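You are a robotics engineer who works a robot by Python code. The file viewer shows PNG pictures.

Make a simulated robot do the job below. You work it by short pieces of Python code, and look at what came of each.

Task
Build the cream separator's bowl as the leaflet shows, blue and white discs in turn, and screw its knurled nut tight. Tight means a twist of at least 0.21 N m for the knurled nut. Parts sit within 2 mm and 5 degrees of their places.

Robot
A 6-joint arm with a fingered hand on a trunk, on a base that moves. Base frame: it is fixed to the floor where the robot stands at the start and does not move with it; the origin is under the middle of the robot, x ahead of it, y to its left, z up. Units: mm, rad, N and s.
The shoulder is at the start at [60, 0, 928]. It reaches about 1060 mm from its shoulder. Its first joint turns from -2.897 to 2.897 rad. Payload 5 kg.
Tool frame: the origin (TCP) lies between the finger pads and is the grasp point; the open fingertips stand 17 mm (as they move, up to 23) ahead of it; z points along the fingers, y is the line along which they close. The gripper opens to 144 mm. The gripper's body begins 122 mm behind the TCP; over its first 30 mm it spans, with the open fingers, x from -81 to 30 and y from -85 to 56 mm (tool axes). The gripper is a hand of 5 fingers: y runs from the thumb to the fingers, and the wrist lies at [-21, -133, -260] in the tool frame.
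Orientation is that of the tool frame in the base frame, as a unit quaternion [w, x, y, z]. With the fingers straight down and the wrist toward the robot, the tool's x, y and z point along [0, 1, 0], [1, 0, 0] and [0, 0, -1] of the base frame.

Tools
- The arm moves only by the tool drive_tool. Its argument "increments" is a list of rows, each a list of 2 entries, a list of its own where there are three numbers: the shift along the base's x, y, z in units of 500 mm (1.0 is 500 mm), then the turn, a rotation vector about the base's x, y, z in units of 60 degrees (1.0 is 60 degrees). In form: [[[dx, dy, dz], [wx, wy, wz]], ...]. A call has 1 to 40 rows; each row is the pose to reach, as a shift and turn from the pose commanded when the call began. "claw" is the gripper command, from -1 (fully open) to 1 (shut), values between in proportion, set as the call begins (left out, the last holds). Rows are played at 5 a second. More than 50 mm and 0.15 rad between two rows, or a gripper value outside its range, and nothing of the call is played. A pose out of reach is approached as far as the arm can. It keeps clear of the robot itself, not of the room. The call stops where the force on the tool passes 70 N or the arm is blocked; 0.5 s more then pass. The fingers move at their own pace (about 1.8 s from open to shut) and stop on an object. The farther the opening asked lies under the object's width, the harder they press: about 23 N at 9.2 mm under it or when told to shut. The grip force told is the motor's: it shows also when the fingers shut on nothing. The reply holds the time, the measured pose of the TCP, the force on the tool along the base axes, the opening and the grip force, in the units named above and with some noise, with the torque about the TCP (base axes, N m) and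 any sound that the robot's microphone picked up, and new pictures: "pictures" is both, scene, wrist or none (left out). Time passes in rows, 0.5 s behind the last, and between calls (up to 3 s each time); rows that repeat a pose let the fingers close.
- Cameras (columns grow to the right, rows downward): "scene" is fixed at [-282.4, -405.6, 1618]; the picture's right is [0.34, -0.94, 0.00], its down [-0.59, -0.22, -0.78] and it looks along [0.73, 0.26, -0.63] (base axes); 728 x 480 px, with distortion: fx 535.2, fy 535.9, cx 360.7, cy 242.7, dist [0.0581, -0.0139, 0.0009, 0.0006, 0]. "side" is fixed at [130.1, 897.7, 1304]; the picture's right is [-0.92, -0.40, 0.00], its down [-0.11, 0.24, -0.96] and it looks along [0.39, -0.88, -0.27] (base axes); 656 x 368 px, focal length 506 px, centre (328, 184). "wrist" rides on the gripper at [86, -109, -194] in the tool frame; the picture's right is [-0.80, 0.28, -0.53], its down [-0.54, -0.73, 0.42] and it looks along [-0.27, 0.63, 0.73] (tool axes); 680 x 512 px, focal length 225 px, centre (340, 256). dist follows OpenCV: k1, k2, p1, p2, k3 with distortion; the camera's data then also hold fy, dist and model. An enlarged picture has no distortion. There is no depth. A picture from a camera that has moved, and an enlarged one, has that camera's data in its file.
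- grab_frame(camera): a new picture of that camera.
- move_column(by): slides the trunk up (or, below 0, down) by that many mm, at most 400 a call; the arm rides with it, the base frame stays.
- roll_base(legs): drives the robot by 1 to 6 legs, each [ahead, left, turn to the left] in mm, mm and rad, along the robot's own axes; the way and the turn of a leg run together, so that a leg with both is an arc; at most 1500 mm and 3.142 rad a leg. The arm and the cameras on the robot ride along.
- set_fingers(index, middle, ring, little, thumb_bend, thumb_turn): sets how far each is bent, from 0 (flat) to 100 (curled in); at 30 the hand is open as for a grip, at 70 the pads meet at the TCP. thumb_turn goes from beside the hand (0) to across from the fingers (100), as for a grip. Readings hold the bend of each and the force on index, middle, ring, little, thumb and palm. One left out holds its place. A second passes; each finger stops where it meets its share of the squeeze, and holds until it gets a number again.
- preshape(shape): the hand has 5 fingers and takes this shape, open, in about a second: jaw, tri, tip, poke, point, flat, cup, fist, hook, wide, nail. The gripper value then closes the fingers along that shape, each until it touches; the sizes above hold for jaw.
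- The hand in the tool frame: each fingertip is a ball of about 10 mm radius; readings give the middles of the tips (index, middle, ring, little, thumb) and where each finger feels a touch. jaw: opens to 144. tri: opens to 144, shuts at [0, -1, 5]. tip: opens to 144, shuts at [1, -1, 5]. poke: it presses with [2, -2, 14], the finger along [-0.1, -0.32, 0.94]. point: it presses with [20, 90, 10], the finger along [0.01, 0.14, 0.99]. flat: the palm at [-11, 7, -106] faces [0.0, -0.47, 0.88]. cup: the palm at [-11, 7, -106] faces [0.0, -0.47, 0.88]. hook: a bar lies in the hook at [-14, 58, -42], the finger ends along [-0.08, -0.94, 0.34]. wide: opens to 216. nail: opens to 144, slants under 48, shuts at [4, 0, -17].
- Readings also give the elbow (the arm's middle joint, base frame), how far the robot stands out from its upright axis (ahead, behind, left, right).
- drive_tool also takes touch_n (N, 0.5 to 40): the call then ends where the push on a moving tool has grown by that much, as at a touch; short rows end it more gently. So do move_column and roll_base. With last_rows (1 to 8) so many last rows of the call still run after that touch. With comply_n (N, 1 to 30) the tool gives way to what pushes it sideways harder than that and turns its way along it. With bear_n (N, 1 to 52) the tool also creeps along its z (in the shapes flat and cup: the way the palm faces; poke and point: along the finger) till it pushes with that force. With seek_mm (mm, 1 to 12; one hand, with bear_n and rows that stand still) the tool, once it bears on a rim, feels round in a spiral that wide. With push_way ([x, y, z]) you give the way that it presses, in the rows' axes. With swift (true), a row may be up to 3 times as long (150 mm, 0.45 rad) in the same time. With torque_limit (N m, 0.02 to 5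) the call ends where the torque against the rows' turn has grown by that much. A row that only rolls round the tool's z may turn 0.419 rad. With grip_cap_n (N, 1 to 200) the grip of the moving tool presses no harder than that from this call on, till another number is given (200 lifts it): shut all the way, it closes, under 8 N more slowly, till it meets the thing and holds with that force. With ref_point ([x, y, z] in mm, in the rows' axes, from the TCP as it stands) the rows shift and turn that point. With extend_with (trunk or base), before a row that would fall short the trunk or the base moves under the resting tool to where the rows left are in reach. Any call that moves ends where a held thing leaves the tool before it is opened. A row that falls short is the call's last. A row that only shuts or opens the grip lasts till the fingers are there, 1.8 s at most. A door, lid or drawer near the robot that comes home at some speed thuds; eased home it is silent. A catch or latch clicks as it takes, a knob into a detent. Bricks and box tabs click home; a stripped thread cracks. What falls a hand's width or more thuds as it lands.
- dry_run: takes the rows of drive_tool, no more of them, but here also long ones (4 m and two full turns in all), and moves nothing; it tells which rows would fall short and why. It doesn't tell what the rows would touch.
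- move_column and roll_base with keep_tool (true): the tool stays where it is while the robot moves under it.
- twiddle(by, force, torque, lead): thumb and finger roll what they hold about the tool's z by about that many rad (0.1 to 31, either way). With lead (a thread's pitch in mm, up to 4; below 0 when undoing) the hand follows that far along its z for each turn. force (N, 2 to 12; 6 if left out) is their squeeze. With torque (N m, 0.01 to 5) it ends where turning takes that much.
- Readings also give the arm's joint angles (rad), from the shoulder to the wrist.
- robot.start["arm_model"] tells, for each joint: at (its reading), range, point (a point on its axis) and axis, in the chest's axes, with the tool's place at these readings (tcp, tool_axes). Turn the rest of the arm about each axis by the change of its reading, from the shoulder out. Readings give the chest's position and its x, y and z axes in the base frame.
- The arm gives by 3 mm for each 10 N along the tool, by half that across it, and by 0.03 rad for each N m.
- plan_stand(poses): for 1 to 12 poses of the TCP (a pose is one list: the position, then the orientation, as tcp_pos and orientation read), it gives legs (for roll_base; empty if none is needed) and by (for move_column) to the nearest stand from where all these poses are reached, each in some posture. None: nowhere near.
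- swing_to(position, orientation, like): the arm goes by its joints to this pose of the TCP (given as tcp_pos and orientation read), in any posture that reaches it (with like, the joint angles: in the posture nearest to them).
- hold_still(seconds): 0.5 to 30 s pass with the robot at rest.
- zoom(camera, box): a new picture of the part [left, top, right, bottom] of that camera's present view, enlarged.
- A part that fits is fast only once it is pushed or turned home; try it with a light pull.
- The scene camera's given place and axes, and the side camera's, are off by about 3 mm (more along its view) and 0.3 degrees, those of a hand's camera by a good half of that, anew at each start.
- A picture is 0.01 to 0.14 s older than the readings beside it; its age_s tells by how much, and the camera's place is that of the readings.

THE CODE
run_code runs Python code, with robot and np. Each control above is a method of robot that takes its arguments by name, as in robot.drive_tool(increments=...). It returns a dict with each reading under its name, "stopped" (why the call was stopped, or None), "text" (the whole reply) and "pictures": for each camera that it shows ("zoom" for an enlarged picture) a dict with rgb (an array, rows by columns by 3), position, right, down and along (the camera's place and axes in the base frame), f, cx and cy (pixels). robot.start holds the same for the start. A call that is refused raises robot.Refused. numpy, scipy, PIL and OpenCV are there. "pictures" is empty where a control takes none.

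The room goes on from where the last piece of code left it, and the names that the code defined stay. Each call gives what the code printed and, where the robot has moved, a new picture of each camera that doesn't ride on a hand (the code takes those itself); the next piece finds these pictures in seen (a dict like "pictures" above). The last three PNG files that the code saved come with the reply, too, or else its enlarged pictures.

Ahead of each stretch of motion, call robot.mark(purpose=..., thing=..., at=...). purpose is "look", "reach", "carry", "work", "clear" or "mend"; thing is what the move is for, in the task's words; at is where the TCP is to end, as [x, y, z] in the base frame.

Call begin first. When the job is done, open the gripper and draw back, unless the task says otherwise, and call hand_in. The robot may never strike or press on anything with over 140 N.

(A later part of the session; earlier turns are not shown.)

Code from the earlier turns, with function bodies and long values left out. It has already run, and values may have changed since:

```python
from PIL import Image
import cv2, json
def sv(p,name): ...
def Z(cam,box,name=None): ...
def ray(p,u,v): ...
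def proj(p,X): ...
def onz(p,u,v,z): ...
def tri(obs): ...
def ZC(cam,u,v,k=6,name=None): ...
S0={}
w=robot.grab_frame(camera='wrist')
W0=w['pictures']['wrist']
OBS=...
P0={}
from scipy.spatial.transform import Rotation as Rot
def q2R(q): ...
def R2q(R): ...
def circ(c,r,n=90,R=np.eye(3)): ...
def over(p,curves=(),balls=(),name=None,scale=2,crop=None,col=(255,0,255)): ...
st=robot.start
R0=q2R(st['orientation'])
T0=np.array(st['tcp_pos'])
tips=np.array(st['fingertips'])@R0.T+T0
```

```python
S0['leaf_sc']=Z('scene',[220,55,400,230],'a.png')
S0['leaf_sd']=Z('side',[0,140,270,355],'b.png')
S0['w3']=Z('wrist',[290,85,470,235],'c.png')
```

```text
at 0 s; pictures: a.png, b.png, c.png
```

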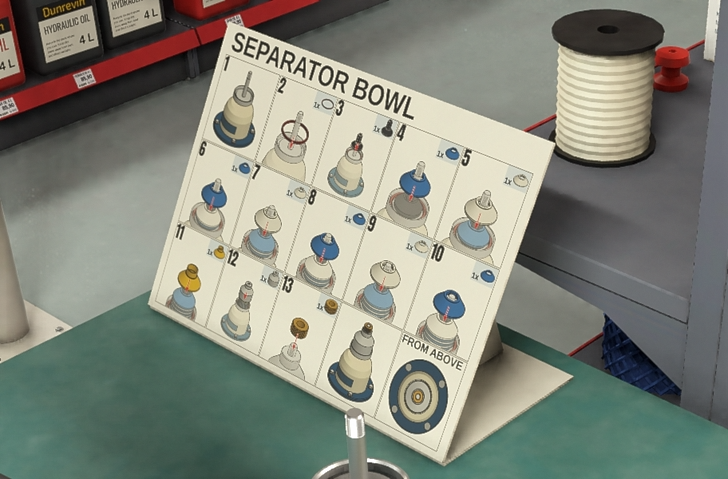

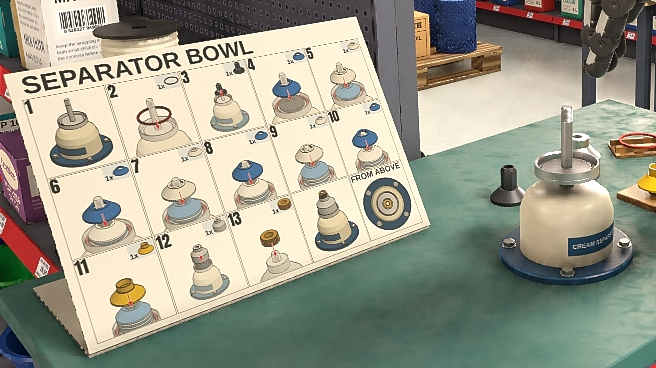

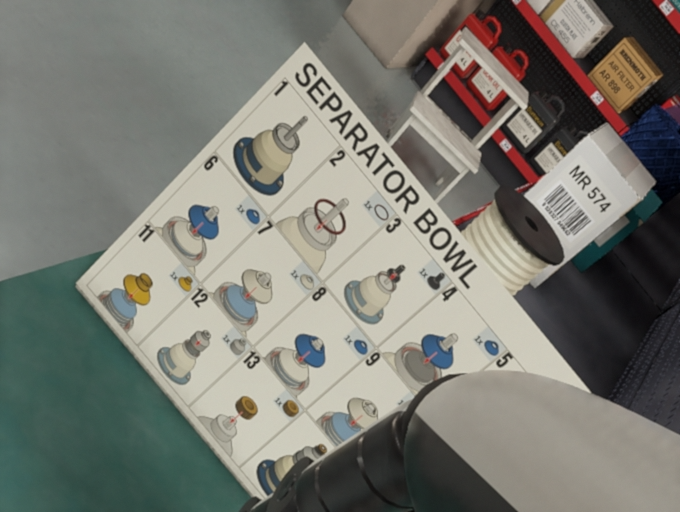

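```python
from scipy.optimize import least_squares
# tag pictures
for k,p in S0.items():
    p['cam']='scene' if k.endswith('_sc') else 'side' if k.endswith('_sd') else 'wrist'
    if p['cam']=='wrist': p['Rt']=R0
OBS['nut'].append(('w1',163,255))
for k,uv in dict(W1=(272,184),Bf=(381,164),B2=(350,277),B3=(429,369),B4=(506,461),W3=(451,248),W4=(522,332),Y=(321,78),ring=(434,68)).items(): OBS[k].append(('w1',)+uv)
OBS['L1']=[('leaf_sc',228,22),('leaf_sd',3,74),('w3',304,43)]
OBS['L2']=[('leaf_sc',554,143),('leaf_sd',356,17)]
OBS['L3']=[('leaf_sc',148,303),('leaf_sd',89,353),('w3',76,285)]
OBS['L4']=[('leaf_sc',443,461),('leaf_sd',429,225)]
OBS['L5']=[('leaf_sc',418,397),('leaf_sd',387,204)]
OBS['L6']=[('leaf_sc',299,327),('leaf_sd',269,238),('w3',246,407)]
OBS['L7']=[('leaf_sc',328,104),('leaf_sd',170,81),('w3',381,212)]
OBS['L8']=[('leaf_sc',607,30),('leaf_sd',135,29),('w3',530,224)]
KN=[(tips[0],'hand_sd',83,259),(tips[4],'hand_sd',560.5,301.5),
    (tips[0],'hand_sc',366.5,388.5),(tips[1],'hand_sc',434,404),(tips[2],'hand_sc',496.5,400),(tips[3],'hand_sc',541,340),
    (tips[0],'w2',389,40),(tips[1],'w2',427.5,67),(tips[2],'w2',470,86),(tips[4],'w2',278,421.5)]
KNOBS=[(X,S0[n],u,v,1.0) for X,n,u,v in KN]
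CAL={'scene':np.zeros(6),'side':np.zeros(6),'wrist':np.zeros(6)}
def cor(p,cal=None):
    c=(cal or CAL)[p['cam']]
    t=c[:3]; w=np.radians(c[3:])
    if p['cam']=='wrist': t=p['Rt']@t; w=p['Rt']@w
    R=Rot.from_rotvec(w).as_matrix()
    q=dict(p); q['position']=p['position']+t
    for k in('right','down','along'): q[k]=R@p[k]
    return q
PO={k:[(S0[n],u,v,(0.7 if k[0]=='L' else 0.35)*(1.5 if S0[n]['cam']=='wrist' else 1)) for n,u,v in o] for k,o in OBS.items() if k not in('boardc',)}
def BA(PO,KNOBS,extra=None,verbose=True):
    names=list(PO); X0=np.array([tri([(cor(p),u,v) for p,u,v,s in PO[k]])[0] for k in names])
    def unpack(x): return {'scene':x[:6],'side':x[6:12],'wrist':x[12:18]},dict(zip(names,x[18:].reshape(-1,3)))
    def res(x):
        cal,P=unpack(x); r=[]
        for c,(a,b) in dict(scene=(3,.3),side=(3,.3),wrist=(1.7,.17)).items():
            r+=list(cal[c][:3]/a)+list(cal[c][3:]/b)
        def e(X,p,u,v,s):
            q=cor(p,cal); d=(X-q['position'])@q['along']
            return list((proj(q,X)-[u,v])*d/q['f']/s)
        for k in names:
            for o in PO[k]: r+=e(P[k],*o)
        for X,p,u,v,s in KNOBS: r+=e(X,p,u,v,s)
        zs=np.array([P[k][2] for k in('W1','Bf','B2','B3','B4','W3','W4')]); r+=list((zs-zs.mean())/0.1)
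        r+=list((P['spindle'][:2]-P['rim'][:2])/0.3)
        if extra: r+=extra(P)
        return np.array(r)
    s=least_squares(res,np.r_[CAL['scene'],CAL['side'],CAL['wrist'],X0.ravel()],loss='soft_l1',f_scale=2)
    cal,P=unpack(s.x)
    cov=np.linalg.inv(s.jac.T@s.jac); sd=np.sqrt(np.diag(cov))[18:].reshape(-1,3)
    if verbose:
        print(cal,'rms',np.sqrt(np.mean(s.fun**2)))
        for k,d in zip(names,sd): print(k,P[k],d,np.round([np.linalg.norm(np.cross(ray(cor(p,cal),u,v),P[k]-cor(p,cal)['position'])) for p,u,v,_ in PO[k]],1))
        print('known',np.round([np.linalg.norm(np.cross(ray(cor(p,cal),u,v),X-cor(p,cal)['position'])) for X,p,u,v,_ in KNOBS],1))
    return cal,P
CAL,P=BA(PO,KNOBS)
```

```text
{'scene': array([ 4.18, -1.76, -0.81, -0.3 , -0.08, -0.16]), 'side': array([-0.79, -2.27, -1.67,  0.06,  0.02, -0.01]), 'wrist': array([ 2.27, -0.96, -0.49,  0.17,  0.13,  0.06])} rms 0.5412842299133196
spindle [519.75  -8.23 990.12] [1.   0.9  0.81] [0.1 0.1]
rim [519.68  -8.3  918.59] [1.01 0.91 0.94] [0.3 0.2]
dist [ 660.53 -124.53  848.33] [1.52 1.3  1.23] [0.1 0. ]
hood [ 607.07 -250.88  860.28] [1.56 1.51 1.23] [0.2 0.2]
ring [ 552.8  -389.39  815.87] [1.7  1.84 1.37] [0.1 0.3 0.4]
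Y [ 465.9  -211.92  848.44] [1.27 1.34 1.15] [0.2 0.4 0.5]
W1 [ 381.86 -180.19  838.96] [1.14 1.23 1.17] [0.  0.2 0.3]
Bf [ 436.08 -290.26  838.98] [1.37 1.52 1.17] [0.2 0.4 0.2]
B2 [ 351.99 -258.69  838.96] [1.24 1.41 1.17] [0.3 0.4 0.3]
B3 [ 322.35 -337.17  838.95] [1.36 1.61 1.18] [0.2 0.1 0.3]
B4 [ 292.68 -415.5   838.97] [1.48 1.82 1.18] [0.1 0.3 0.3]
W4 [ 376.59 -447.05  838.96] [1.58 1.92 1.18] [0.1 0.2 0.4]
W3 [ 406.37 -368.31  838.97] [1.47 1.71 1.18] [0.1 0.4 0.5]
nut [ 318.11 -119.12  811.32] [1.04 1.13 1.13] [0.  0.1 0.2]
L1 [1000.23  341.46 1064.2 ] [2.4  1.42 1.37] [0.6 0.8 0.4]
L2 [ 851.49  -50.97 1062.96] [1.92 1.44 1.23] [0.3 0.3]
L3 [861.39 394.48 805.88] [2.2  1.29 1.71] [0.1 0.8 2.1]
L4 [714.11   2.95 803.76] [1.72 1.3  1.48] [0.6 0.6]
L5 [751.08  41.27 842.24] [1.75 1.26 1.4 ] [0.2 0.2]
L6 [811.2  190.82 849.77] [1.88 1.17 1.44] [0.2 0.1 0.3]
L7 [ 927.28  200.28 1029.02] [2.1  1.3  1.28] [0.2 0.1 0.4]
L8 [1207.73    5.89 1025.95] [3.08 1.86 1.71] [0.2 0.3 1.2]
known [0.8 1.6 1.1 0.4 0.9 1.3 0.7 0.2 0.2 1.9]
at 0 s; pictures: none, as the robot has not moved
```

```python
def fitc(obs,c0,r0,fixxy=False,fixz=False,fixr=False):
    def un(x):
        c=np.array(c0,float); r=r0; x=list(x)
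        if not fixxy: c[0]=x.pop(0); c[1]=x.pop(0)
        if not fixz: c[2]=x.pop(0)
        if not fixr: r=x.pop(0)
        return c,r
    x0=([] if fixxy else list(c0[:2]))+([] if fixz else [c0[2]])+([] if fixr else [r0])
    def res(x):
        c,r=un(x); out=[]
        for p,pts in obs:
            q=cor(p); uv=proj(q,circ(c,r,720)); d=(c-q['position'])@q['along']
            for u,v in pts:
                X=onz(q,u,v,c[2]); s=np.sign(np.linalg.norm(X[:2]-c[:2])-r)
                i=np.argmin(np.linalg.norm(uv-[u,v],axis=1)); t=uv[(i+1)%720]-uv[i-1]; t/=np.linalg.norm(t)
                w=np.array([u,v])-uv[i]
                out.append(s*abs(w[0]*t[1]-w[1]*t[0])*d/q['f'])
        return np.array(out)
    s=least_squares(res,x0); c,r=un(s.x)
    return c,round(r,2),round(float(np.sqrt(np.mean(s.fun**2))),2)
B=P['spindle'].copy()
print('rim outer',fitc([(S0['bowl_sc'],[(211,275),(512,268),(362,363),(400,180)]),(S0['bowl_sd'],[(206,248),(452,248),(329,292)])],P['rim'],37))
print('floor disc',fitc([(S0['bowl_sc'],[(249,290),(477,285),(400,221),(300,228)]),(S0['bowl_sd'],[(236,265),(422,265),(360,236),(290,236)])],P['rim']-[0,0,6],29,fixxy=True))
print('spindle foot',fitc([(S0['bowl_sc'],[(336,287),(387,285),(362,302)]),(S0['bowl_sd'],[(308,266),(350,266),(329,273)])],P['rim']-[0,0,6],6,fixxy=True))
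print('thread end',fitc([(S0['bowl_sc'],[(325,110),(377,108),(351,122)]),(S0['bowl_sd'],[(308,91),(351,91),(329,97)])],B-[0,0,16],6,fixxy=True))
print('bowl bottom',fitc([(S0['bowl_sc'],[(362,404),(214,312),(513,305)]),(S0['bowl_sd'],[(206,285),(452,285),(329,333)])],P['rim']-[0,0,12],37,fixxy=True))
print('ring outer',fitc([(S0['ring_sc'],[(231,222),(509,250),(345,134)]),(S0['ring_sd'],[(243,159),(446,159),(344,122)])],P['ring'],35))
print('ring outer bottom',fitc([(S0['ring_sc'],[(390,337)]),(S0['ring_sd'],[(344,200)])],P['ring'],34,fixxy=True,fixr=True))
print('ring inner',fitc([(S0['ring_sc'],[(248,222),(492,248),(388,317)]),(S0['ring_sd'],[(256,159),(433,159),(344,186)])],P['ring'],31))
print('dist base top',fitc([(S0['dist_sc'],[(277,280),(459,280),(368,338)]),(S0['dist_sd'],[(243,243),(326,272)])],P['dist']-[0,0,45],26))
print('dist base bottom',fitc([(S0['dist_sc'],[(277,292),(458,292),(368,351)]),(S0['dist_sd'],[(243,257),(326,288)])],P['dist']-[0,0,50],26,fixxy=True))
print('dist cone top',fitc([(S0['dist_sc'],[(322,243),(416,243),(369,274)]),(S0['dist_sd'],[(284,197),(375,197),(329,213)])],P['dist']-[0,0,32],13))
print('dist bore',fitc([(S0['dist_sc'],[(347,160),(397,160),(372,144),(372,176)]),(S0['dist_sd'],[(304,99),(352,99),(328,107)])],P['dist'],7))
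print('hood top',fitc([(S0['hood_sc'],[(316,138),(442,138),(379,98),(379,179)])],P['hood'],17,fixz=True))
print('hood hole',fitc([(S0['hood_sc'],[(352,138),(406,138),(379,121),(379,156)])],P['hood'],7,fixz=True))
print('hood neck foot',fitc([(S0['hood_sc'],[(310,175),(441,175),(376,219)])],P['hood']-[0,0,12],17,fixxy=True))
print('hood shoulder',fitc([(S0['hood_sc'],[(241,222),(498,230),(368,310)])],P['hood']-[0,0,30],34,fixxy=True))
print('hood bottom',fitc([(S0['hood_sc'],[(234,300),(487,312),(362,393)])],P['hood']-[0,0,60],34,fixxy=True))
print('nut top',fitc([(S0['nut_sc'],[(157,303),(281,299),(219,253),(219,349)]),(S0['nut_sd'],[(323,230),(436,230),(379,206),(379,254)])],P['nut'],15))
print('nut hole',fitc([(S0['nut_sc'],[(187,299),(249,299),(218,275),(218,324)]),(S0['nut_sd'],[(352,229),(407,229)])],P['nut'],7))
print('nut bottom',fitc([(S0['nut_sc'],[(157,332),(283,330),(220,381)]),(S0['nut_sd'],[(322,268),(435,270),(379,295)])],P['nut']-[0,0,13],15,fixxy=True))
print('W1 rim top',fitc([(S0['nut_sc'],[(429,146),(671,146),(550,238)]),(S0['d1_sd'],[(346,258),(551,262),(448,303)])],P['W1']-[0,0,16],28))
print('W1 rim bot',fitc([(S0['nut_sc'],[(429,151),(671,151),(550,246)]),(S0['d1_sd'],[(346,265),(551,269),(448,312)])],P['W1']-[0,0,18],28))
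print('W1 top',fitc([(S0['nut_sc'],[(489,101),(613,101),(551,150),(551,54)]),(S0['d1_sd'],[(398,212),(503,213),(450,234),(450,192)])],P['W1']-[0,0,2],14))
print('Y rim top',fitc([(S0['d1_sc'],[(170,118),(373,120),(272,192)]),(S0['d1_sd'],[(108,175),(301,178),(204,214)])],P['Y']-[0,0,26],28))
print('Y neck top',fitc([(S0['d1_sc'],[(226,54),(324,54),(275,19),(275,90)]),(S0['d1_sd'],[(160,98),(253,98),(206,81),(206,116)])],P['Y'],13))
print('Y neck foot',fitc([(S0['d1_sc'],[(223,84),(323,85),(273,119)]),(S0['d1_sd'],[(160,130),(252,131),(206,149)])],P['Y']-[0,0,10],13))
```

```text
rim outer (array([519.73,  -8.42, 919.22]), np.float64(39.41), 0.08)
floor disc (array([519.68,  -8.3 , 912.44]), np.float64(30.08), 0.54)
spindle foot (array([519.68,  -8.3 , 912.82]), np.float64(6.76), 0.24)
thread end (array([519.75,  -8.23, 971.73]), np.float64(6.77), 0.2)
bowl bottom (array([519.68,  -8.3 , 905.75]), np.float64(39.54), 0.09)
ring outer (array([ 552.63, -388.92,  817.84]), np.float64(35.8), 0.07)
ring outer bottom (array([ 552.8 , -389.39,  813.66]), 34, 0.04)
ring inner (array([ 552.74, -388.9 ,  818.05]), np.float64(31.37), 0.06)
dist base top (array([ 660.21, -124.74,  803.57]), np.float64(27.05), 0.03)
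dist base bottom (array([ 660.53, -124.53,  798.27]), np.float64(26.88), 0.17)
dist cone top (array([ 660.25, -124.66,  817.  ]), np.float64(13.93), 0.03)
dist bore (array([ 660.19, -124.63,  848.64]), np.float64(7.33), 0.08)
hood top (array([ 607.34, -250.86,  860.28]), np.float64(17.14), 0.04)
hood hole (array([ 607.19, -250.91,  860.28]), np.float64(7.37), 0.0)
hood neck foot (array([ 607.07, -250.88,  847.14]), np.float64(18.02), 0.19)
hood shoulder (array([ 607.07, -250.88,  829.44]), np.float64(35.47), 0.03)
hood bottom (array([ 607.07, -250.88,  798.52]), np.float64(35.48), 0.06)
nut top (array([ 318.07, -119.33,  810.93]), np.float64(14.87), 0.29)
nut hole (array([ 318.01, -119.11,  811.31]), np.float64(7.41), 0.05)
nut bottom (array([ 318.11, -119.12,  799.57]), np.float64(15.19), 0.31)
W1 rim top (array([ 381.48, -180.17,  822.41]), np.float64(29.49), 0.11)
W1 rim bot (array([ 381.29, -180.26,  819.74]), np.float64(29.55), 0.15)
W1 top (array([ 381.65, -180.23,  837.45]), np.float64(15.13), 0.16)
Y rim top (array([ 465.56, -212.06,  822.61]), np.float64(29.5), 0.1)
Y neck top (array([ 465.77, -211.92,  848.13]), np.float64(14.18), 0.17)
Y neck foot (array([ 465.28, -211.99,  837.06]), np.float64(14.26), 0.2)
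at 0 s; pictures: none, as the robot has not moved
```

```python
q=cor(S0['ring_sc'])
for nm,pts,z in [('rail1',[(222,135),(243,131),(388,375),(367,380)],813.8),('rail2',[(347,112),(367,108),(519,350),(499,355)],813.8),('plate',[(184,163),(391,126),(548,376),(333,422)],804)]:
    print(nm,[onz(q,u,v,z)[:2] for u,v in pts])
print(tri([(cor(S0['ring_sc']),184,163),(cor(S0['ring_sd']),231,232)]),tri([(cor(S0['ring_sc']),333,422),(cor(S0['ring_sd']),497,214)]))
# top-down rectified views of the discs
def rect(p,c,z,half=20,res=0.1):
    q=cor(p); n=int(2*half/res)
    g=(np.arange(n)+0.5)*res-half
    X=np.stack(np.broadcast_arrays(c[0]+g[None,:],c[1]-g[:,None],z),-1)   # right=+x, up=+y
    uv=(proj(q,X.reshape(-1,3))-0.5).reshape(n,n,2).astype(np.float32)
    return cv2.remap(p['rgb'],uv[...,0],uv[...,1],cv2.INTER_CUBIC)
def rawpix(cam,X):
    p=dict(robot.start['pictures'][cam]); p['cam']=cam; q=cor(p)
    Y=np.asarray(X,float)-q['position']; z=Y@q['along']; x=Y@q['right']/z; y=Y@q['down']/z
    if 'dist' in p:
        k1,k2,p1,p2,k3=p['dist']; r2=x*x+y*y; s=1+k1*r2+k2*r2*r2
        x,y=x*s+2*p1*x*y+p2*(r2+2*x*x),y*s+p1*(r2+2*y*y)+2*p2*x*y
    return p['cx']+p['f']*x,p['cy']+p.get('fy',p['f'])*y
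def look(cam,X,k=8,name=None):
    u,v=rawpix(cam,X); p=ZC(cam,u,v,k,name); p['cam']=cam; return p
DN=['W1','B2','B3','B4','Y','Bf','W3','W4']
DP={k:look('scene',P[k]-[0,0,8],10) for k in DN}
ims=[rect(DP[k],P[k],837.4,18,0.1) for k in DN]
Image.fromarray(np.vstack([np.hstack(ims[:4]),np.hstack(ims[4:])])).save('a.png')
pa=look('scene',P['dist']-[0,0,22],16,'b.png'); pb=look('side',P['dist']-[0,0,22],14,'c.png')
```

```text
rail1 [array([ 578.9 , -345.71]), array([ 582.37, -350.71]), array([ 507.23, -401.96]), array([ 503.7 , -397.25])]
rail2 [array([ 599.32, -375.72]), array([ 602.74, -380.54]), array([ 527.25, -431.88]), array([ 523.77, -427.35])]
plate [array([ 575.12, -337.41]), array([ 608.66, -387.55]), array([ 530.52, -440.45]), array([ 495.98, -391.46])]
(array([ 575.55, -337.38,  803.6 ]), [0.01209114970167575, 0.012091149701942758]) (array([ 496.68, -391.45,  803.44]), [0.12026191414893998, 0.12026191414880057])
at 0 s; pictures: a.png, b.png, c.png
```

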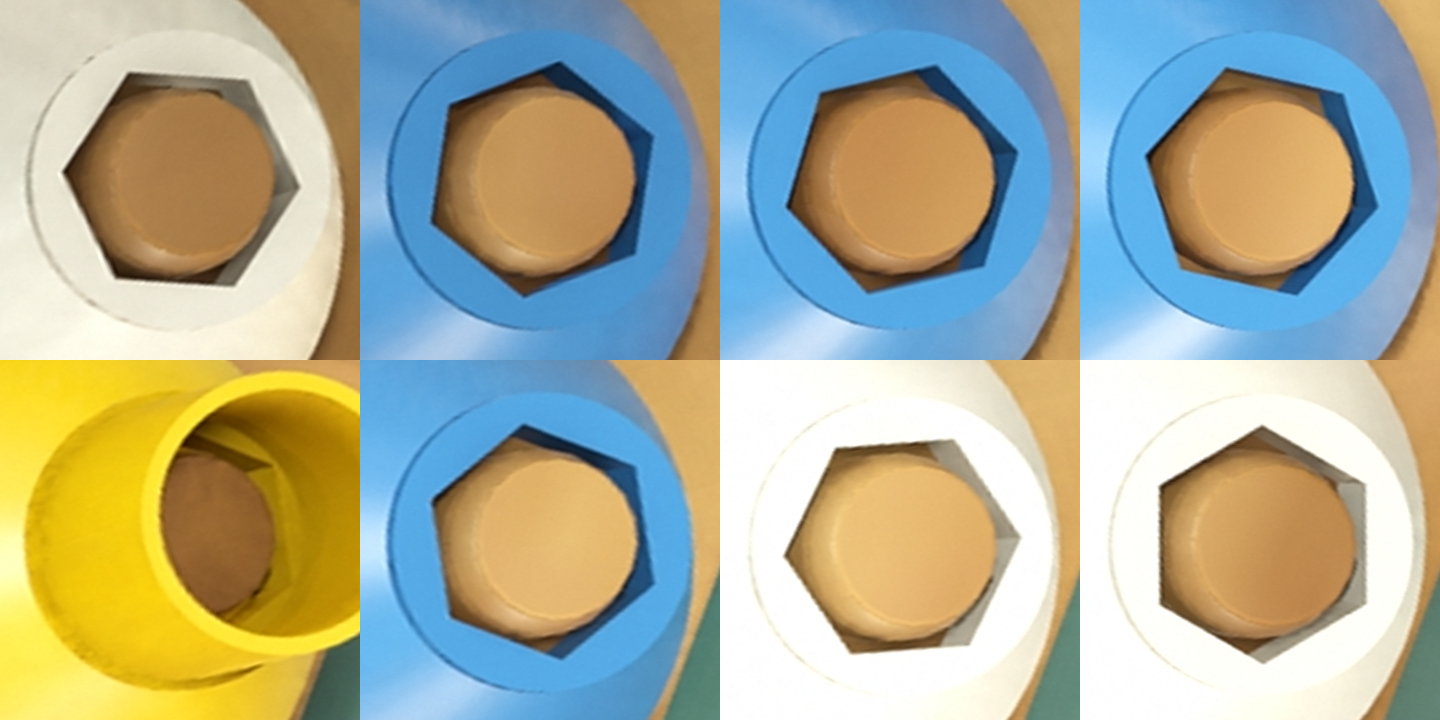

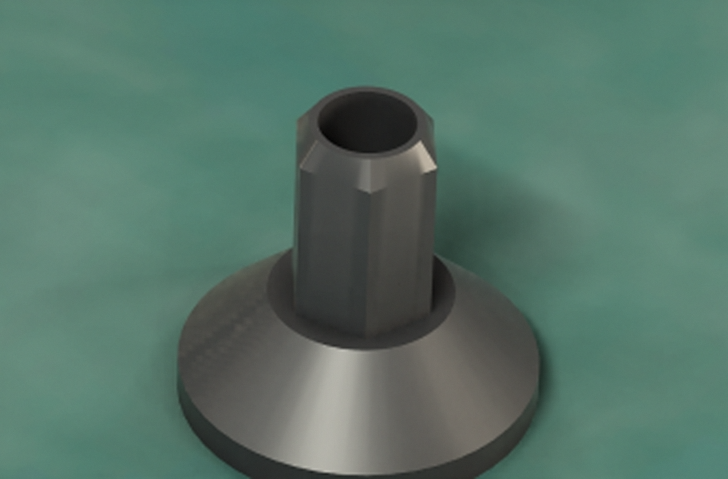

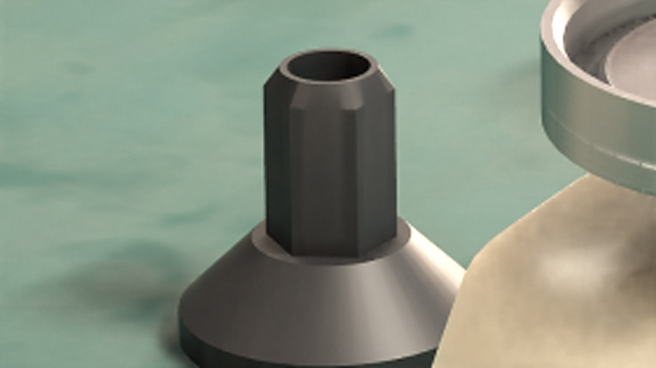

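```python
HV={'W1':[(128,72),(248,80),(300,187),(235,287),(115,279),(63,172)],
'B2':[(560,62),(654,135),(637,253),(525,296),(432,223),(449,104)],
'B3':[(935,66),(1018,152),(984,266),(868,293),(787,207),(820,93)],
'B4':[(1227,68),(1343,94),(1378,207),(1297,295),(1182,269),(1145,156)],
'Bf':[(524,424),(636,467),(655,584),(563,659),(451,617),(432,501)],
'W3':[(836,448),(954,439),(1020,538),(969,645),(850,654),(784,555)],
'W4':[(1263,426),(1366,485),(1366,603),(1263,663),(1161,603),(1160,485)]}
HEX={};DC={}
for k,v in HV.items():
    i=DN.index(k); v=(np.array(v,float)-[360*(i%4)+180,360*(i//4)+180])*[.1,-.1]
    c=v.mean(0); w=v-c; a=np.degrees(np.angle(np.mean(np.exp(6j*np.arctan2(w[:,1],w[:,0]))))/6)
    HEX[k]=a; DC[k]=P[k][:2]+c; print(k,c,round(a,1),np.linalg.norm(w,axis=1).mean().round(2))
def fitribs(obs,c,z0):
    def res(x):
        out=[]
        for p,pts in obs:
            t=np.radians(x[0]+60*np.arange(6)); V=np.c_[c[0]+x[1]*np.cos(t),c[1]+x[1]*np.sin(t),np.full(6,x[2])]
            uv=proj(cor(p),V)
            for w in pts: out+=list(uv[np.argmin(np.linalg.norm(uv-w,axis=1))]-w)
        return out
    s=min([least_squares(res,[a,11,z0]) for a in(-20,0,20)],key=lambda s:s.cost); return s.x,np.sqrt(np.mean(s.fun**2))
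DIST=np.array([660.2,-124.65])
print(fitribs([(pa,[(371,192),(437,168),(302,168),(298,120),(433,120)])],DIST,845))
print(fitribs([(pb,[(292,109),(357,110),(264,86),(394,89)])],DIST,845))
im=rect(look('scene',P['Y'],16),P['Y'],837.4,18,0.05); Image.fromarray(im).save('a.png')
```

```text
W1 [0.15 0.05] -3.6 11.95
B2 [0.28 0.12] 21.6 11.92
B3 [0.2  0.05] 13.5 11.88
B4 [ 0.2  -0.15] -12.6 11.9
Bf [ 0.35 -0.2 ] -20.7 11.91
W3 [ 0.22 -0.65] 4.1 11.89
W4 [ 0.32 -0.42] -30.0 11.85
(array([ 20.63,  11.36, 844.48]), np.float64(0.3859187174074935))
(array([ 22.93,  11.3 , 844.19]), np.float64(0.8716122839479766))
at 0 s; pictures: a.png
```

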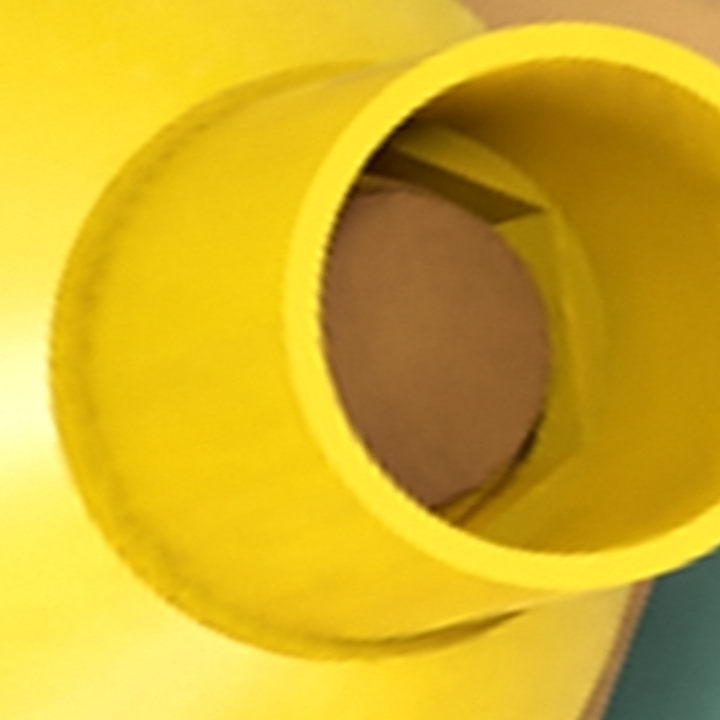

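```python
HEX['Y']=-21.5; DC['Y']=np.array([465.6,-212.0]); HEX['dist']=21.3
RD=np.array([[0,1,0],[1,0,0],[0,0,-1.]])
def Ry(deg): return Rot.from_euler('z',deg,degrees=True).as_matrix()@RD
CMD={'p':T0.copy(),'R':RD.copy()}
LOG=[]
def rowsfor(poses):
    return [[list(map(float,(p-CMD['p'])/500)),list(map(float,Rot.from_matrix(R@CMD['R'].T).as_rotvec()/np.radians(60)))] for p,R in poses]
def path(wps,vmax=44,wmax=0.12,rad=40,acc=14,vend=None,n=None):
    """smooth path from CMD through waypoints [(p,R)], corners rounded, eased at both ends"""
    pts=[CMD['p']]+[np.array(w[0],float) for w in wps]; Rs=[CMD['R']]+[w[1] for w in wps]
    rv=[Rot.from_matrix(R@CMD['R'].T).as_rotvec() for R in Rs]
    k=vmax/wmax
    V=[np.r_[p,r*k] for p,r in zip(pts,rv)]
    D=[V[0]]
    rads=rad if np.ndim(rad) else [rad]*len(V)
    for i in range(1,len(V)-1):
        a,b,c=V[i-1],V[i],V[i+1]; la=np.linalg.norm(b-a); lc=np.linalg.norm(c-b)
        ra=min(rads[i-1],la*(0.8 if i==1 else .5)); rc=min(rads[i-1],lc*(0.8 if i==len(V)-2 else .5))
        s=b+(a-b)*ra/la; e=b+(c-b)*rc/lc
        for t in np.linspace(0,1,15): D.append((1-t)**2*s+2*t*(1-t)*b+t*t*e)
    D.append(V[-1]); D=np.array(D)
    dd=np.diff(D,axis=0); ds=np.maximum(np.linalg.norm(dd[:,:3],axis=1),np.linalg.norm(dd[:,3:],axis=1))+1e-9
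    S=np.r_[0,np.cumsum(ds)]; L=S[-1]
    ve=vend or acc*0.6
    for N in range(n or 1,41):
        i=np.arange(N); v=np.minimum(np.minimum(acc*(i+0.8),ve+acc*(N-1-i)),vmax)
        if v.sum()>=L: break
    s=np.cumsum(v)*L/v.sum()
    Q=np.array([np.interp(s,S,D[:,j]) for j in range(6)]).T
    return [(q[:3],Rot.from_rotvec(q[3:]/k).as_matrix()@CMD['R']) for q in Q]
def show(r,full=False):
    global LAST; LAST=r; LOG.append(r)
    R=q2R(r['orientation']); e=np.degrees(Rot.from_matrix(R@CMD['R'].T).as_rotvec())
    print('t',r['time'],'stop',r['stopped'],'tcp',r['tcp_pos'],'err',np.array(r['tcp_pos'])-CMD['p'],'rot err',e,'F',r['contact_force'],'T',r['torque'],'gap',r['finger_gap'],'grip',r['grip_force'])
    print('  tips',r.get('fingertips'),'ff',r.get('finger forces'),'bend',r.get('bend'))
    extra={k:v for k,v in r.items() if k not in('stopped','text','time','tcp_pos','orientation','contact_force','torque','finger_gap','grip_force','shape','bend','finger forces','fingertips','joint angles','elbow','trunk travel left (down, up)','robot x, y, heading','stands out','chest position','chest axes','pictures')}
    if extra: print('  ',extra)
    if full: print(r['text'])
def play(poses,full=False,**kw):
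    r=robot.drive_tool(increments=rowsfor(poses),**kw)
    if r['stopped'] or kw.get('bear_n') or kw.get('comply_n'):
        CMD['p']=np.array(r['tcp_pos']); CMD['R']=poses[-1][1] if not kw.get('comply_n') else q2R(r['orientation'])
    else: CMD['p'],CMD['R']=poses[-1][0].copy(),poses[-1][1].copy()
    show(r,full); return r
def clawfor(g): return float(np.clip(1-2*g/144,-1,1))
RING=np.array([552.7,-388.9,815.8])
for nm,p,y in [('ring',RING+[0,0,5],-55),('bowl',[520,-8,930],0),('bowl',[520,-8,1040],0),('bowl',[520,-8,930],-30),('bowl',[520,-8,930],30),('dist',[660,-125,845],-9),('B4',[293,-415,826],-40),('B4',[293,-415,826],-10),('W1',[382,-180,826],-30),('W1',[382,-180,826],10),('nut',[318,-119,803],0),('nut',[318,-119,803],-30)]:
    d=robot.dry_run(increments=rowsfor([(np.array([420,-100,1100.]),Ry(y/2)),(np.array(p,float)+[0,0,100],Ry(y)),(np.array(p,float),Ry(y))]))
    print(nm,y,d['text'])
```

```text
ring -55 would fall short: row 1, 2, 3 (row 1: the arm would meet the robot's body; short by 256.0 mm and 0.332 rad; another posture of the arm reaches the last pose; with extend_with the robot looks for a place from which the rows are in reach)
fingertips at the last pose, as now bent (base frame): [[606.0, -451.0, 817.0], [586.0, -466.0, 816.0], [568.0, -480.0, 822.0], [548.0, -490.0, 848.0], [505.0, -322.0, 820.0]]
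bowl 0 would fall short: row 1, 2, 3 (row 1: the arm would meet the robot's body; short by 274.0 mm and 0.0 rad; another posture of the arm reaches the last pose; with extend_with the robot looks for a place from which the rows are in reach)
fingertips at the last pose, as now bent (base frame): [[601.0, 0.0, 927.0], [602.0, -25.0, 926.0], [603.0, -48.0, 932.0], [600.0, -70.0, 958.0], [437.0, -9.0, 929.0]]
bowl 0 would fall short: row 1, 2, 3 (row 1: the arm would meet the robot's body; short by 274.0 mm and 0.0 rad; another posture of the arm reaches the last pose; with extend_with the robot looks for a place from which the rows are in reach)
fingertips at the last pose, as now bent (base frame): [[601.0, 0.0, 1037.0], [602.0, -25.0, 1036.0], [603.0, -48.0, 1042.0], [600.0, -70.0, 1068.0], [437.0, -9.0, 1039.0]]
bowl -30 would fall short: row 1, 2, 3 (row 1: the arm would meet the robot's body; short by 265.0 mm and 0.175 rad; another posture of the arm reaches the last pose; with extend_with the robot looks for a place from which the rows are in reach)
fingertips at the last pose, as now bent (base frame): [[594.0, -41.0, 927.0], [583.0, -64.0, 926.0], [572.0, -84.0, 932.0], [558.0, -102.0, 958.0], [448.0, 33.0, 929.0]]
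bowl 30 would fall short: row 1, 2, 3 (row 1: the arm would meet the robot's body; short by 279.0 mm and 0.192 rad; another posture of the arm reaches the last pose; with extend_with the robot looks for a place from which the rows are in reach)
fingertips at the last pose, as now bent (base frame): [[585.0, 40.0, 927.0], [599.0, 18.0, 926.0], [611.0, -1.0, 932.0], [619.0, -22.0, 958.0], [448.0, -50.0, 929.0]]
dist -9 would fall short: row 1, 2, 3 (row 1: the arm would meet the robot's body; short by 271.0 mm and 0.052 rad; another posture of the arm reaches the last pose; with extend_with the robot looks for a place from which the rows are in reach)
fingertips at the last pose, as now bent (base frame): [[741.0, -129.0, 842.0], [738.0, -154.0, 841.0], [735.0, -177.0, 847.0], [729.0, -198.0, 873.0], [578.0, -113.0, 844.0]]
B4 -40 would fall short: row 1, 2, 3 (row 1: the arm would meet the robot's body; short by 262.0 mm and 0.244 rad; another posture of the arm reaches the last pose; with extend_with the robot looks for a place from which the rows are in reach)
fingertips at the last pose, as now bent (base frame): [[360.0, -461.0, 823.0], [345.0, -481.0, 822.0], [331.0, -499.0, 828.0], [315.0, -514.0, 854.0], [229.0, -362.0, 825.0]]
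B4 -10 would fall short: row 1, 2, 3 (row 1: the arm would meet the robot's body; short by 271.0 mm and 0.07 rad; another posture of the arm reaches the last pose; with extend_with the robot looks for a place from which the rows are in reach)
fingertips at the last pose, as now bent (base frame): [[374.0, -421.0, 823.0], [371.0, -446.0, 822.0], [367.0, -469.0, 828.0], [361.0, -490.0, 854.0], [211.0, -401.0, 825.0]]
W1 -30 would fall short: row 1, 2, 3 (row 1: the arm would meet the robot's body; short by 265.0 mm and 0.175 rad; no clear posture reaches the last pose from here; it does with the base 0.0 mm ahead and 100.0 to the left; it does with the tool turned by [0.14, 0.227, 0.0] rad about the base axes; with extend_with the robot looks for a place from which the rows are in reach)
fingertips at the last pose, as now bent (base frame): [[456.0, -213.0, 823.0], [445.0, -236.0, 822.0], [434.0, -256.0, 828.0], [420.0, -274.0, 854.0], [310.0, -139.0, 825.0]]
W1 10 would fall short: row 1, 2, 3 (row 1: the arm would meet the robot's body; short by 277.0 mm and 0.07 rad; another posture of the arm reaches the last pose; with extend_with the robot looks for a place from which the rows are in reach)
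fingertips at the last pose, as now bent (base frame): [[460.0, -158.0, 823.0], [465.0, -182.0, 822.0], [470.0, -205.0, 828.0], [471.0, -227.0, 854.0], [300.0, -195.0, 825.0]]
nut 0 would fall short: row 1, 2, 3 (row 1: the arm would meet the robot's body; short by 274.0 mm and 0.0 rad; no clear posture reaches the last pose from here; it does with the base 0.0 mm ahead and 100.0 to the left; it does with the tool turned by [0.192, 0.192, 0.0] rad about the base axes; with extend_with the robot looks for a place from which the rows are in reach)
fingertips at the last pose, as now bent (base frame): [[399.0, -111.0, 800.0], [400.0, -136.0, 799.0], [401.0, -159.0, 805.0], [398.0, -181.0, 831.0], [235.0, -120.0, 802.0]]
nut -30 would fall short: row 1, 2, 3 (row 1: the arm would meet the robot's body; short by 265.0 mm and 0.175 rad; no clear posture reaches the last pose from here; it does with the base 0.0 mm ahead and 200.0 to the left; it does with the tool turned by [0.262, 0.454, 0.0] rad about the base axes; with extend_with the robot looks for a place from which the rows are in reach)
fingertips at the last pose, as now bent (base frame): [[392.0, -152.0, 800.0], [381.0, -175.0, 799.0], [370.0, -195.0, 805.0], [356.0, -213.0, 831.0], [246.0, -78.0, 802.0]]
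at 0 s; pictures: scene, side
```

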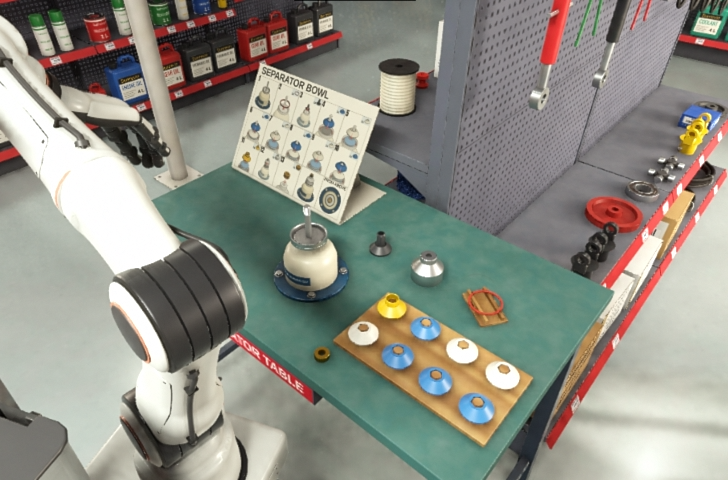

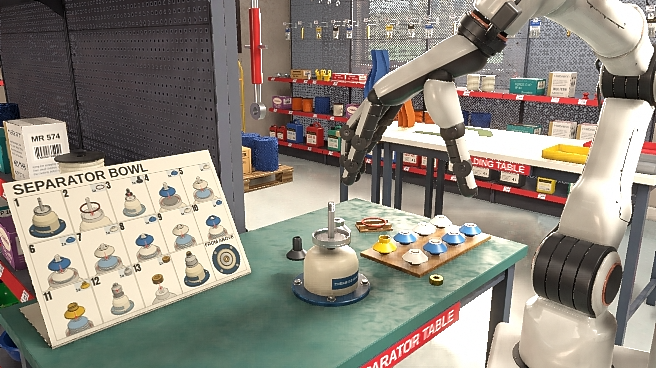

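```python
AM=robot.start['arm_model']; CH=np.array(robot.start['chest position'])
JI=[0,1,3,4,5,6]
def fk(q,ch=CH):
    R=np.eye(3); t=np.zeros(3); pts=[]
    for j in range(7):
        a=np.array(AM['axis'][j]); p=np.array(AM['point'][j]); pts.append(R@p+t+ch)
        if j==2: continue
        Rj=Rot.from_rotvec(a/np.linalg.norm(a)*(q[j]-AM['at'][j])).as_matrix()
        t=R@(p-Rj@p)+t; R=R@Rj
    return R@np.array(AM['tcp'])+t+ch,R@np.array(AM['tool_axes']).T,pts
def ik(p,R,q0,ch=CH):
    def res(x):
        q=np.zeros(7); q[JI]=x; a,b,_=fk(q,ch); return np.r_[(a-p)/100,Rot.from_matrix(b@R.T).as_rotvec()]
    s=least_squares(res,np.array(q0)[JI],method='lm'); q=np.zeros(7); q[JI]=s.x; return q,s.cost
def iks(poses,q0,ch=CH):
    out=[];q=np.array(q0)
    for p,R in poses: q,c=ik(p,R,q,ch); out.append(q)
    return np.array(out)
q=np.array(AM['at'])
ps=path([([520,120,1123],Ry(0)),([560,-200,1050],Ry(-35)),(RING+[0,0,50],Ry(-55))],rad=150)
print(len(ps)); print(iks(ps,q))
print(robot.dry_run(increments=rowsfor(ps))['text'])
```

```text
22
[[-1.09 -0.53  0.    1.87 -1.12  1.78  0.49]
 [-0.99 -0.52  0.    1.87 -1.06  1.71  0.44]
 [-0.84 -0.51  0.    1.86 -0.96  1.61  0.35]
 [-0.68 -0.48  0.    1.84 -0.85  1.52  0.26]
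 [-0.54 -0.43  0.    1.81 -0.75  1.44  0.16]
 [-0.41 -0.39  0.    1.78 -0.67  1.38  0.08]
 [-0.29 -0.35  0.    1.77 -0.61  1.33  0.02]
 [-0.19 -0.32  0.    1.75 -0.56  1.29 -0.02]
 [-0.09 -0.3   0.    1.76 -0.53  1.25 -0.04]
 [ 0.   -0.29  0.    1.77 -0.51  1.22 -0.04]
 [ 0.09 -0.27  0.    1.78 -0.5   1.18 -0.03]
 [ 0.17 -0.24  0.    1.78 -0.49  1.15 -0.02]
 [ 0.25 -0.21  0.    1.78 -0.48  1.11 -0.  ]
 [ 0.32 -0.17  0.    1.79 -0.47  1.06  0.03]
 [ 0.38 -0.13  0.    1.8  -0.47  1.    0.07]
 [ 0.44 -0.08  0.    1.81 -0.47  0.93  0.12]
 [ 0.49 -0.03  0.    1.82 -0.47  0.86  0.18]
 [ 0.53  0.02  0.    1.84 -0.48  0.79  0.24]
 [ 0.57  0.08  0.    1.84 -0.5   0.72  0.32]
 [ 0.6   0.14  0.    1.83 -0.52  0.67  0.38]
 [ 0.62  0.18  0.    1.82 -0.54  0.64  0.42]
 [ 0.63  0.19  0.    1.82 -0.55  0.63  0.44]]
every row is in reach
fingertips at the last pose, as now bent (base frame): [[606.0, -451.0, 862.0], [586.0, -466.0, 861.0], [568.0, -480.0, 867.0], [548.0, -490.0, 893.0], [505.0, -322.0, 865.0]]
at 0 s; pictures: scene, side
```

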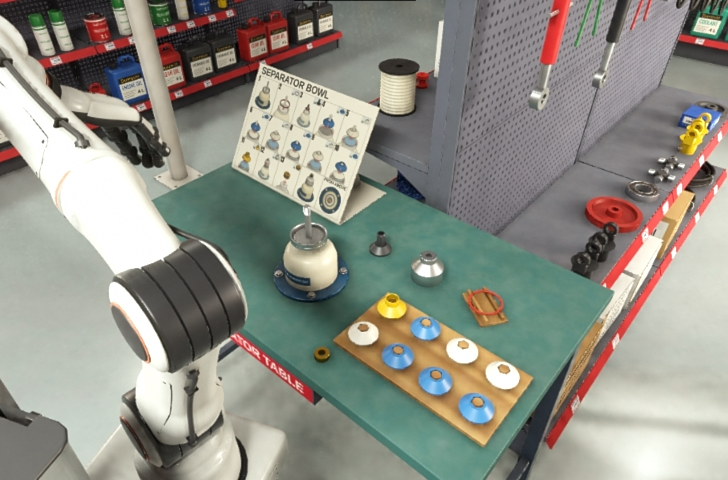

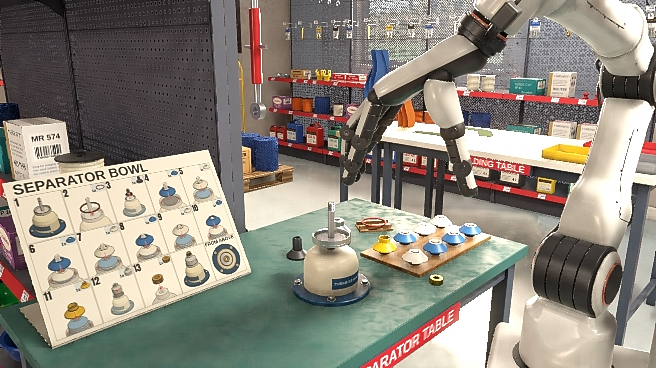

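```python
pre=[(np.array([420,200,1123.]),Ry(0)),(np.array([520,80,1123.]),Ry(0)),(np.array([520,-8,1050.]),Ry(0))]
qb=iks(pre,AM['at'])[-1]; print(qb)
def test(p,y,via=None):
    p=np.array(p,float)
    ps=pre+[(np.array([520,-8,1020.]),Ry(y*.2)),(np.array([(520+p[0])/2+15,(-8+p[1])/2-15,990]),Ry(y*.6)),(p+[0,0,60],Ry(y)),(p,Ry(y))]
    d=robot.dry_run(increments=rowsfor(ps)); t=d['text'].split('\n')[0]
    return t[:95],iks(ps,AM['at'])[-1]
for k in['W1','B2','B3','B4','nut']:
    for y in(-90,-60,-30,0,30,60,90):
        p=P[k].copy(); p[2]=826 if k!='nut' else 803
        t,q=test(p,y); print(k,y,q[JI],t)
```

```text
[ 0.09 -0.34  0.    1.92 -0.23  1.08 -0.4 ]
W1 -90 [ 0.15 -0.28  2.43 -1.1   1.21  1.51] every row is in reach
W1 -60 [ 0.31 -0.47  2.57 -0.92  0.77  1.03] would fall short: row 6, 7 (row 6: the arm would meet the robot's body; short by 84.0 mm and 0.
W1 -30 [ 0.59 -0.51  2.6  -0.02  0.48 -0.27] would fall short: row 6, 7 (row 6: the arm would meet the robot's body; short by 110.0 mm and 0
W1 0 [ 0.82 -0.37  2.5   0.56  0.8  -1.55] would fall short: row 6, 7 (row 6: the arm would meet the robot's body; short by 124.0 mm and 0
W1 30 [ 0.88 -0.17  2.33  0.45  1.19 -2.17] every row is in reach
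W1 60 [ 0.84  0.02  2.13  0.19  1.52 -2.61] every row is in reach
W1 90 [ 0.74  0.16  1.96 -0.1   1.8  -3.02] would fall short: row 6 (row 6: joint 6 at its end (1 is at the shoulder); short by 7.0 mm and 
B2 -90 [ 0.43 -0.3   2.45 -1.07  1.01  1.36] every row is in reach
B2 -60 [ 0.64 -0.44  2.55 -0.68  0.56  0.68] would fall short: row 6, 7 (row 6: the arm would meet the robot's body; short by 100.0 mm and 0
B2 -30 [ 0.9  -0.4   2.52  0.38  0.53 -0.92] would fall short: row 6, 7 (row 6: the arm would meet the robot's body; short by 166.0 mm and 0
B2 0 [ 1.05 -0.23  2.38  0.56  0.94 -1.83] every row is in reach
B2 30 [ 1.07 -0.03  2.19  0.36  1.33 -2.34] every row is in reach
B2 60 [ 1.    0.14  1.99  0.08  1.65 -2.77] every row is in reach
B2 90 [ 0.9   0.26  1.84 -0.23  1.91 -3.19] would fall short: row 6, 7 (row 6: joint 6 at its end (1 is at the shoulder); short by 46.0 mm 
B3 -90 [ 0.7  -0.25  2.4  -1.01  0.82  1.21] every row is in reach
B3 -60 [ 0.92 -0.32  2.46 -0.33  0.42  0.2 ] would fall short: row 6, 7 (row 6: the arm would meet the robot's body; short by 198.0 mm and 0
B3 -30 [ 1.13 -0.23  2.39  0.55  0.63 -1.31] would fall short: row 5, 6, 7 (row 5: the arm would meet the robot's body; short by 34.0 mm and
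B3 0 [ 1.22 -0.06  2.22  0.51  1.06 -2.  ] every row is in reach
B3 30 [ 1.21  0.13  2.01  0.27  1.44 -2.47] every row is in reach
B3 60 [ 1.14  0.28  1.81 -0.03  1.78 -2.9 ] every row is in reach
B3 90 [ 1.03  0.38  1.67 -0.36  2.04 -3.35] would fall short: row 6, 7 (row 6: joint 6 at its end (1 is at the shoulder); short by 88.0 mm 
B4 -90 [ 0.93 -0.14  2.3  -0.91  0.65  1.03] would fall short: row 6, 7 (row 6: the arm would meet the robot's body; short by 215.0 mm and 0
B4 -60 [ 1.13 -0.16  2.32  0.04  0.39 -0.3 ] would fall short: row 5, 6, 7 (row 5: the arm would meet the robot's body; short by 42.0 mm and
B4 -30 [ 1.29 -0.05  2.22  0.59  0.74 -1.52] would fall short: row 5, 6, 7 (row 5: the arm would meet the robot's body; short by 79.0 mm and
B4 0 [ 1.35  0.12  2.02  0.45  1.17 -2.1 ] every row is in reach
B4 30 [ 1.32  0.29  1.79  0.18  1.57 -2.56] every row is in reach
B4 60 [ 1.24  0.44  1.58 -0.15  1.92 -3.02] would fall short: row 6 (row 6: joint 6 at its end (1 is at the shoulder); short by 10.0 mm and
B4 90 [ 1.14  0.53  1.45 -0.51  2.19 -3.51] would fall short: row 6, 7 (row 6: joint 6 at its end (1 is at the shoulder); short by 137.0 mm
nut -90 [-0.06 -0.47  2.63 -1.1   1.35  1.62] would fall short: row 6, 7 (row 6: the arm would meet the robot's body; short by 156.0 mm and 0
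nut -60 [ 0.08 -0.74  2.78 -0.99  0.98  1.13] would fall short: row 5, 6, 7 (row 5: the arm would meet the robot's body; short by 40.0 mm and
nut -30 [ 0.49 -0.86  2.83 -0.2   0.61 -0.09] would fall short: row 5, 6, 7 (row 5: the arm would meet the robot's body; short by 42.0 mm and
nut 0 [ 0.84 -0.67  2.75  0.5   0.86 -1.54] would fall short: row 5, 6, 7 (row 5: the arm would meet the robot's body; short by 26.0 mm and
nut 30 [ 0.92 -0.4   2.59  0.44  1.2  -2.22] would fall short: row 6, 7 (row 6: the arm would meet the robot's body; short by 179.0 mm and 0
nut 60 [ 0.86 -0.18  2.41  0.22  1.47 -2.65] every row is in reach
nut 90 [ 0.73 -0.03  2.26 -0.04  1.68 -3.01] every row is in reach
at 0 s; pictures: scene, side
```

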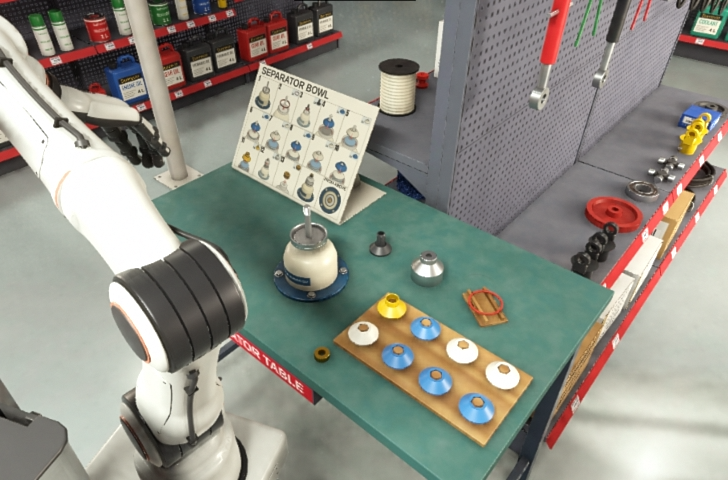

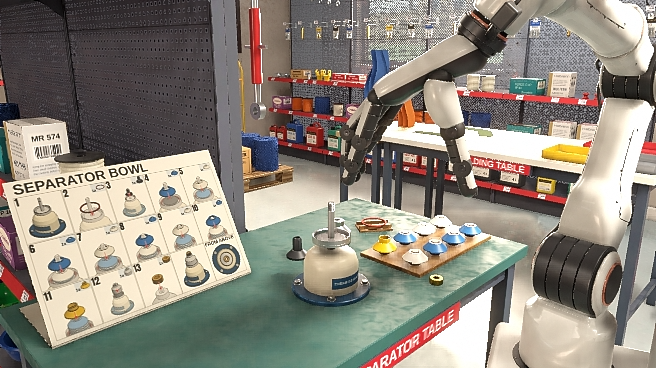

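```python
robot.mark(purpose='reach',thing='red sealing ring',at=[552.7,-388.9,821])
r=robot.preshape(shape='tri'); show(r)
ps=path([([500,130,1115],Ry(0)),([560,-200,1040],Ry(-35)),(RING+[0,0,100],Ry(-55)),(RING+[0,0,40],Ry(-55))],rad=[150,150,50])
print(len(ps),robot.dry_run(increments=rowsfor(ps))['text'])
r=play(ps,claw=clawfor(90),full=True)
def wr(X=None,k=3,name=None):
    if X is None:
        p=robot.grab_frame(camera='wrist')['pictures']['wrist']
    else:
        p=robot.grab_frame(camera='wrist')['pictures']['wrist']; u,v=proj(p,X); p=ZC('wrist',u,v,k)
    p['cam']='wrist'; p['Rt']=q2R(LAST['orientation'])
    if name: sv(p,name)
    return p
def tipsb(r=None):
    r=r or LAST; return np.array(r['fingertips'])@q2R(r['orientation']).T+np.array(r['tcp_pos'])
A1=look('scene',RING+[0,0,20],6); A2=look('side',RING+[0,0,20],7); A3=wr(RING+[0,0,15],2.5)
bl=[(t,10) for t in tipsb()]; cv=[circ(RING+[0,0,2],35.8)]
over(cor(A1),cv,bl,'a.png');over(cor(A2),cv,bl,'b.png');over(cor(A3),cv,bl,'c.png')
```

```text
t 0.9 stop None tcp [299.0, 245.0, 1123.2] err [ 0.1 -0.2 -0.1] rot err [-0.08 -0.08 -0.16] F [-0.8, 0.5, 0.0] T [0.0, 0.02, -0.02] gap 143.5 grip 0.0
  tips [[12.0, 80.8, 4.3], [-12.2, 82.9, 5.8], [-36.1, -10.1, -73.6], [-52.4, -12.0, -81.5], [-0.9, -83.0, 2.4]] ff [0.0, 0.0, 0.0, 0.0, 0.0, 0.0] bend [30.0, 30.0, 93.0, 93.0, 31.0, 97.0]
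22 every row is in reach
fingertips at the last pose, as now bent (base frame): [[609.0, -449.0, 852.0], [589.0, -464.0, 851.0], [517.0, -402.0, 930.0], [503.0, -410.0, 938.0], [505.0, -322.0, 855.0]]
t 6.4 stop None tcp [554.0, -389.9, 856.4] err [ 1.3 -1.   0.6] rot err [0.04 0.25 0.17] F [0.3, -0.2, -0.4] T [-0.01, 0.01, -0.03] gap 90.8 grip 0.0
  tips [[12.2, 55.6, 5.7], [-12.8, 54.8, 5.8], [-34.6, -10.1, -78.7], [-51.0, -11.1, -87.9], [-0.5, -55.9, 4.7]] ff [0.0, 0.0, 0.0, 0.0, 0.1, 0.1] bend [45.0, 45.0, 95.0, 96.0, 45.0, 99.0]
   {"joints allow a turn about the tool's z of": [2.094, -0.175]}
time: 6.4
tcp_pos: [554.0, -389.9, 856.4]
orientation: [-0.001, 0.953, 0.302, -0.002]
contact_force: [0.3, -0.2, -0.4]
torque: [-0.01, 0.01, -0.03]
finger_gap: 90.8
grip_force: 0.0
shape: tri
bend: [45.0, 45.0, 95.0, 96.0, 45.0, 99.0]
finger forces: [0.0, 0.0, 0.0, 0.0, 0.1, 0.1]
fingertips: [[12.2, 55.6, 5.7], [-12.8, 54.8, 5.8], [-34.6, -10.1, -78.7], [-51.0, -11.1, -87.9], [-0.5, -55.9, 4.7]]
joint angles: [0.632, 0.208, 0.0, 1.826, -0.555, 0.609, 0.456]
elbow: [147.9, -67.8, 1266.4]
joints allow a turn about the tool's z of: [2.094, -0.175]
trunk travel left (down, up): [-337.0, 253.0]
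robot x, y, heading: [-1.1, -0.5, 0.0]
stands out: [623.0, 319.0, 319.0, 485.0]
chest position: [0.2, -0.7, 927.0]
chest axes: [[1.0, 0.0, -0.0008], [0.0, 1.0, 0.0005], [0.0008, -0.0005, 1.0]]
at 6 s; pictures: scene, side, a.png, b.png, c.png
```

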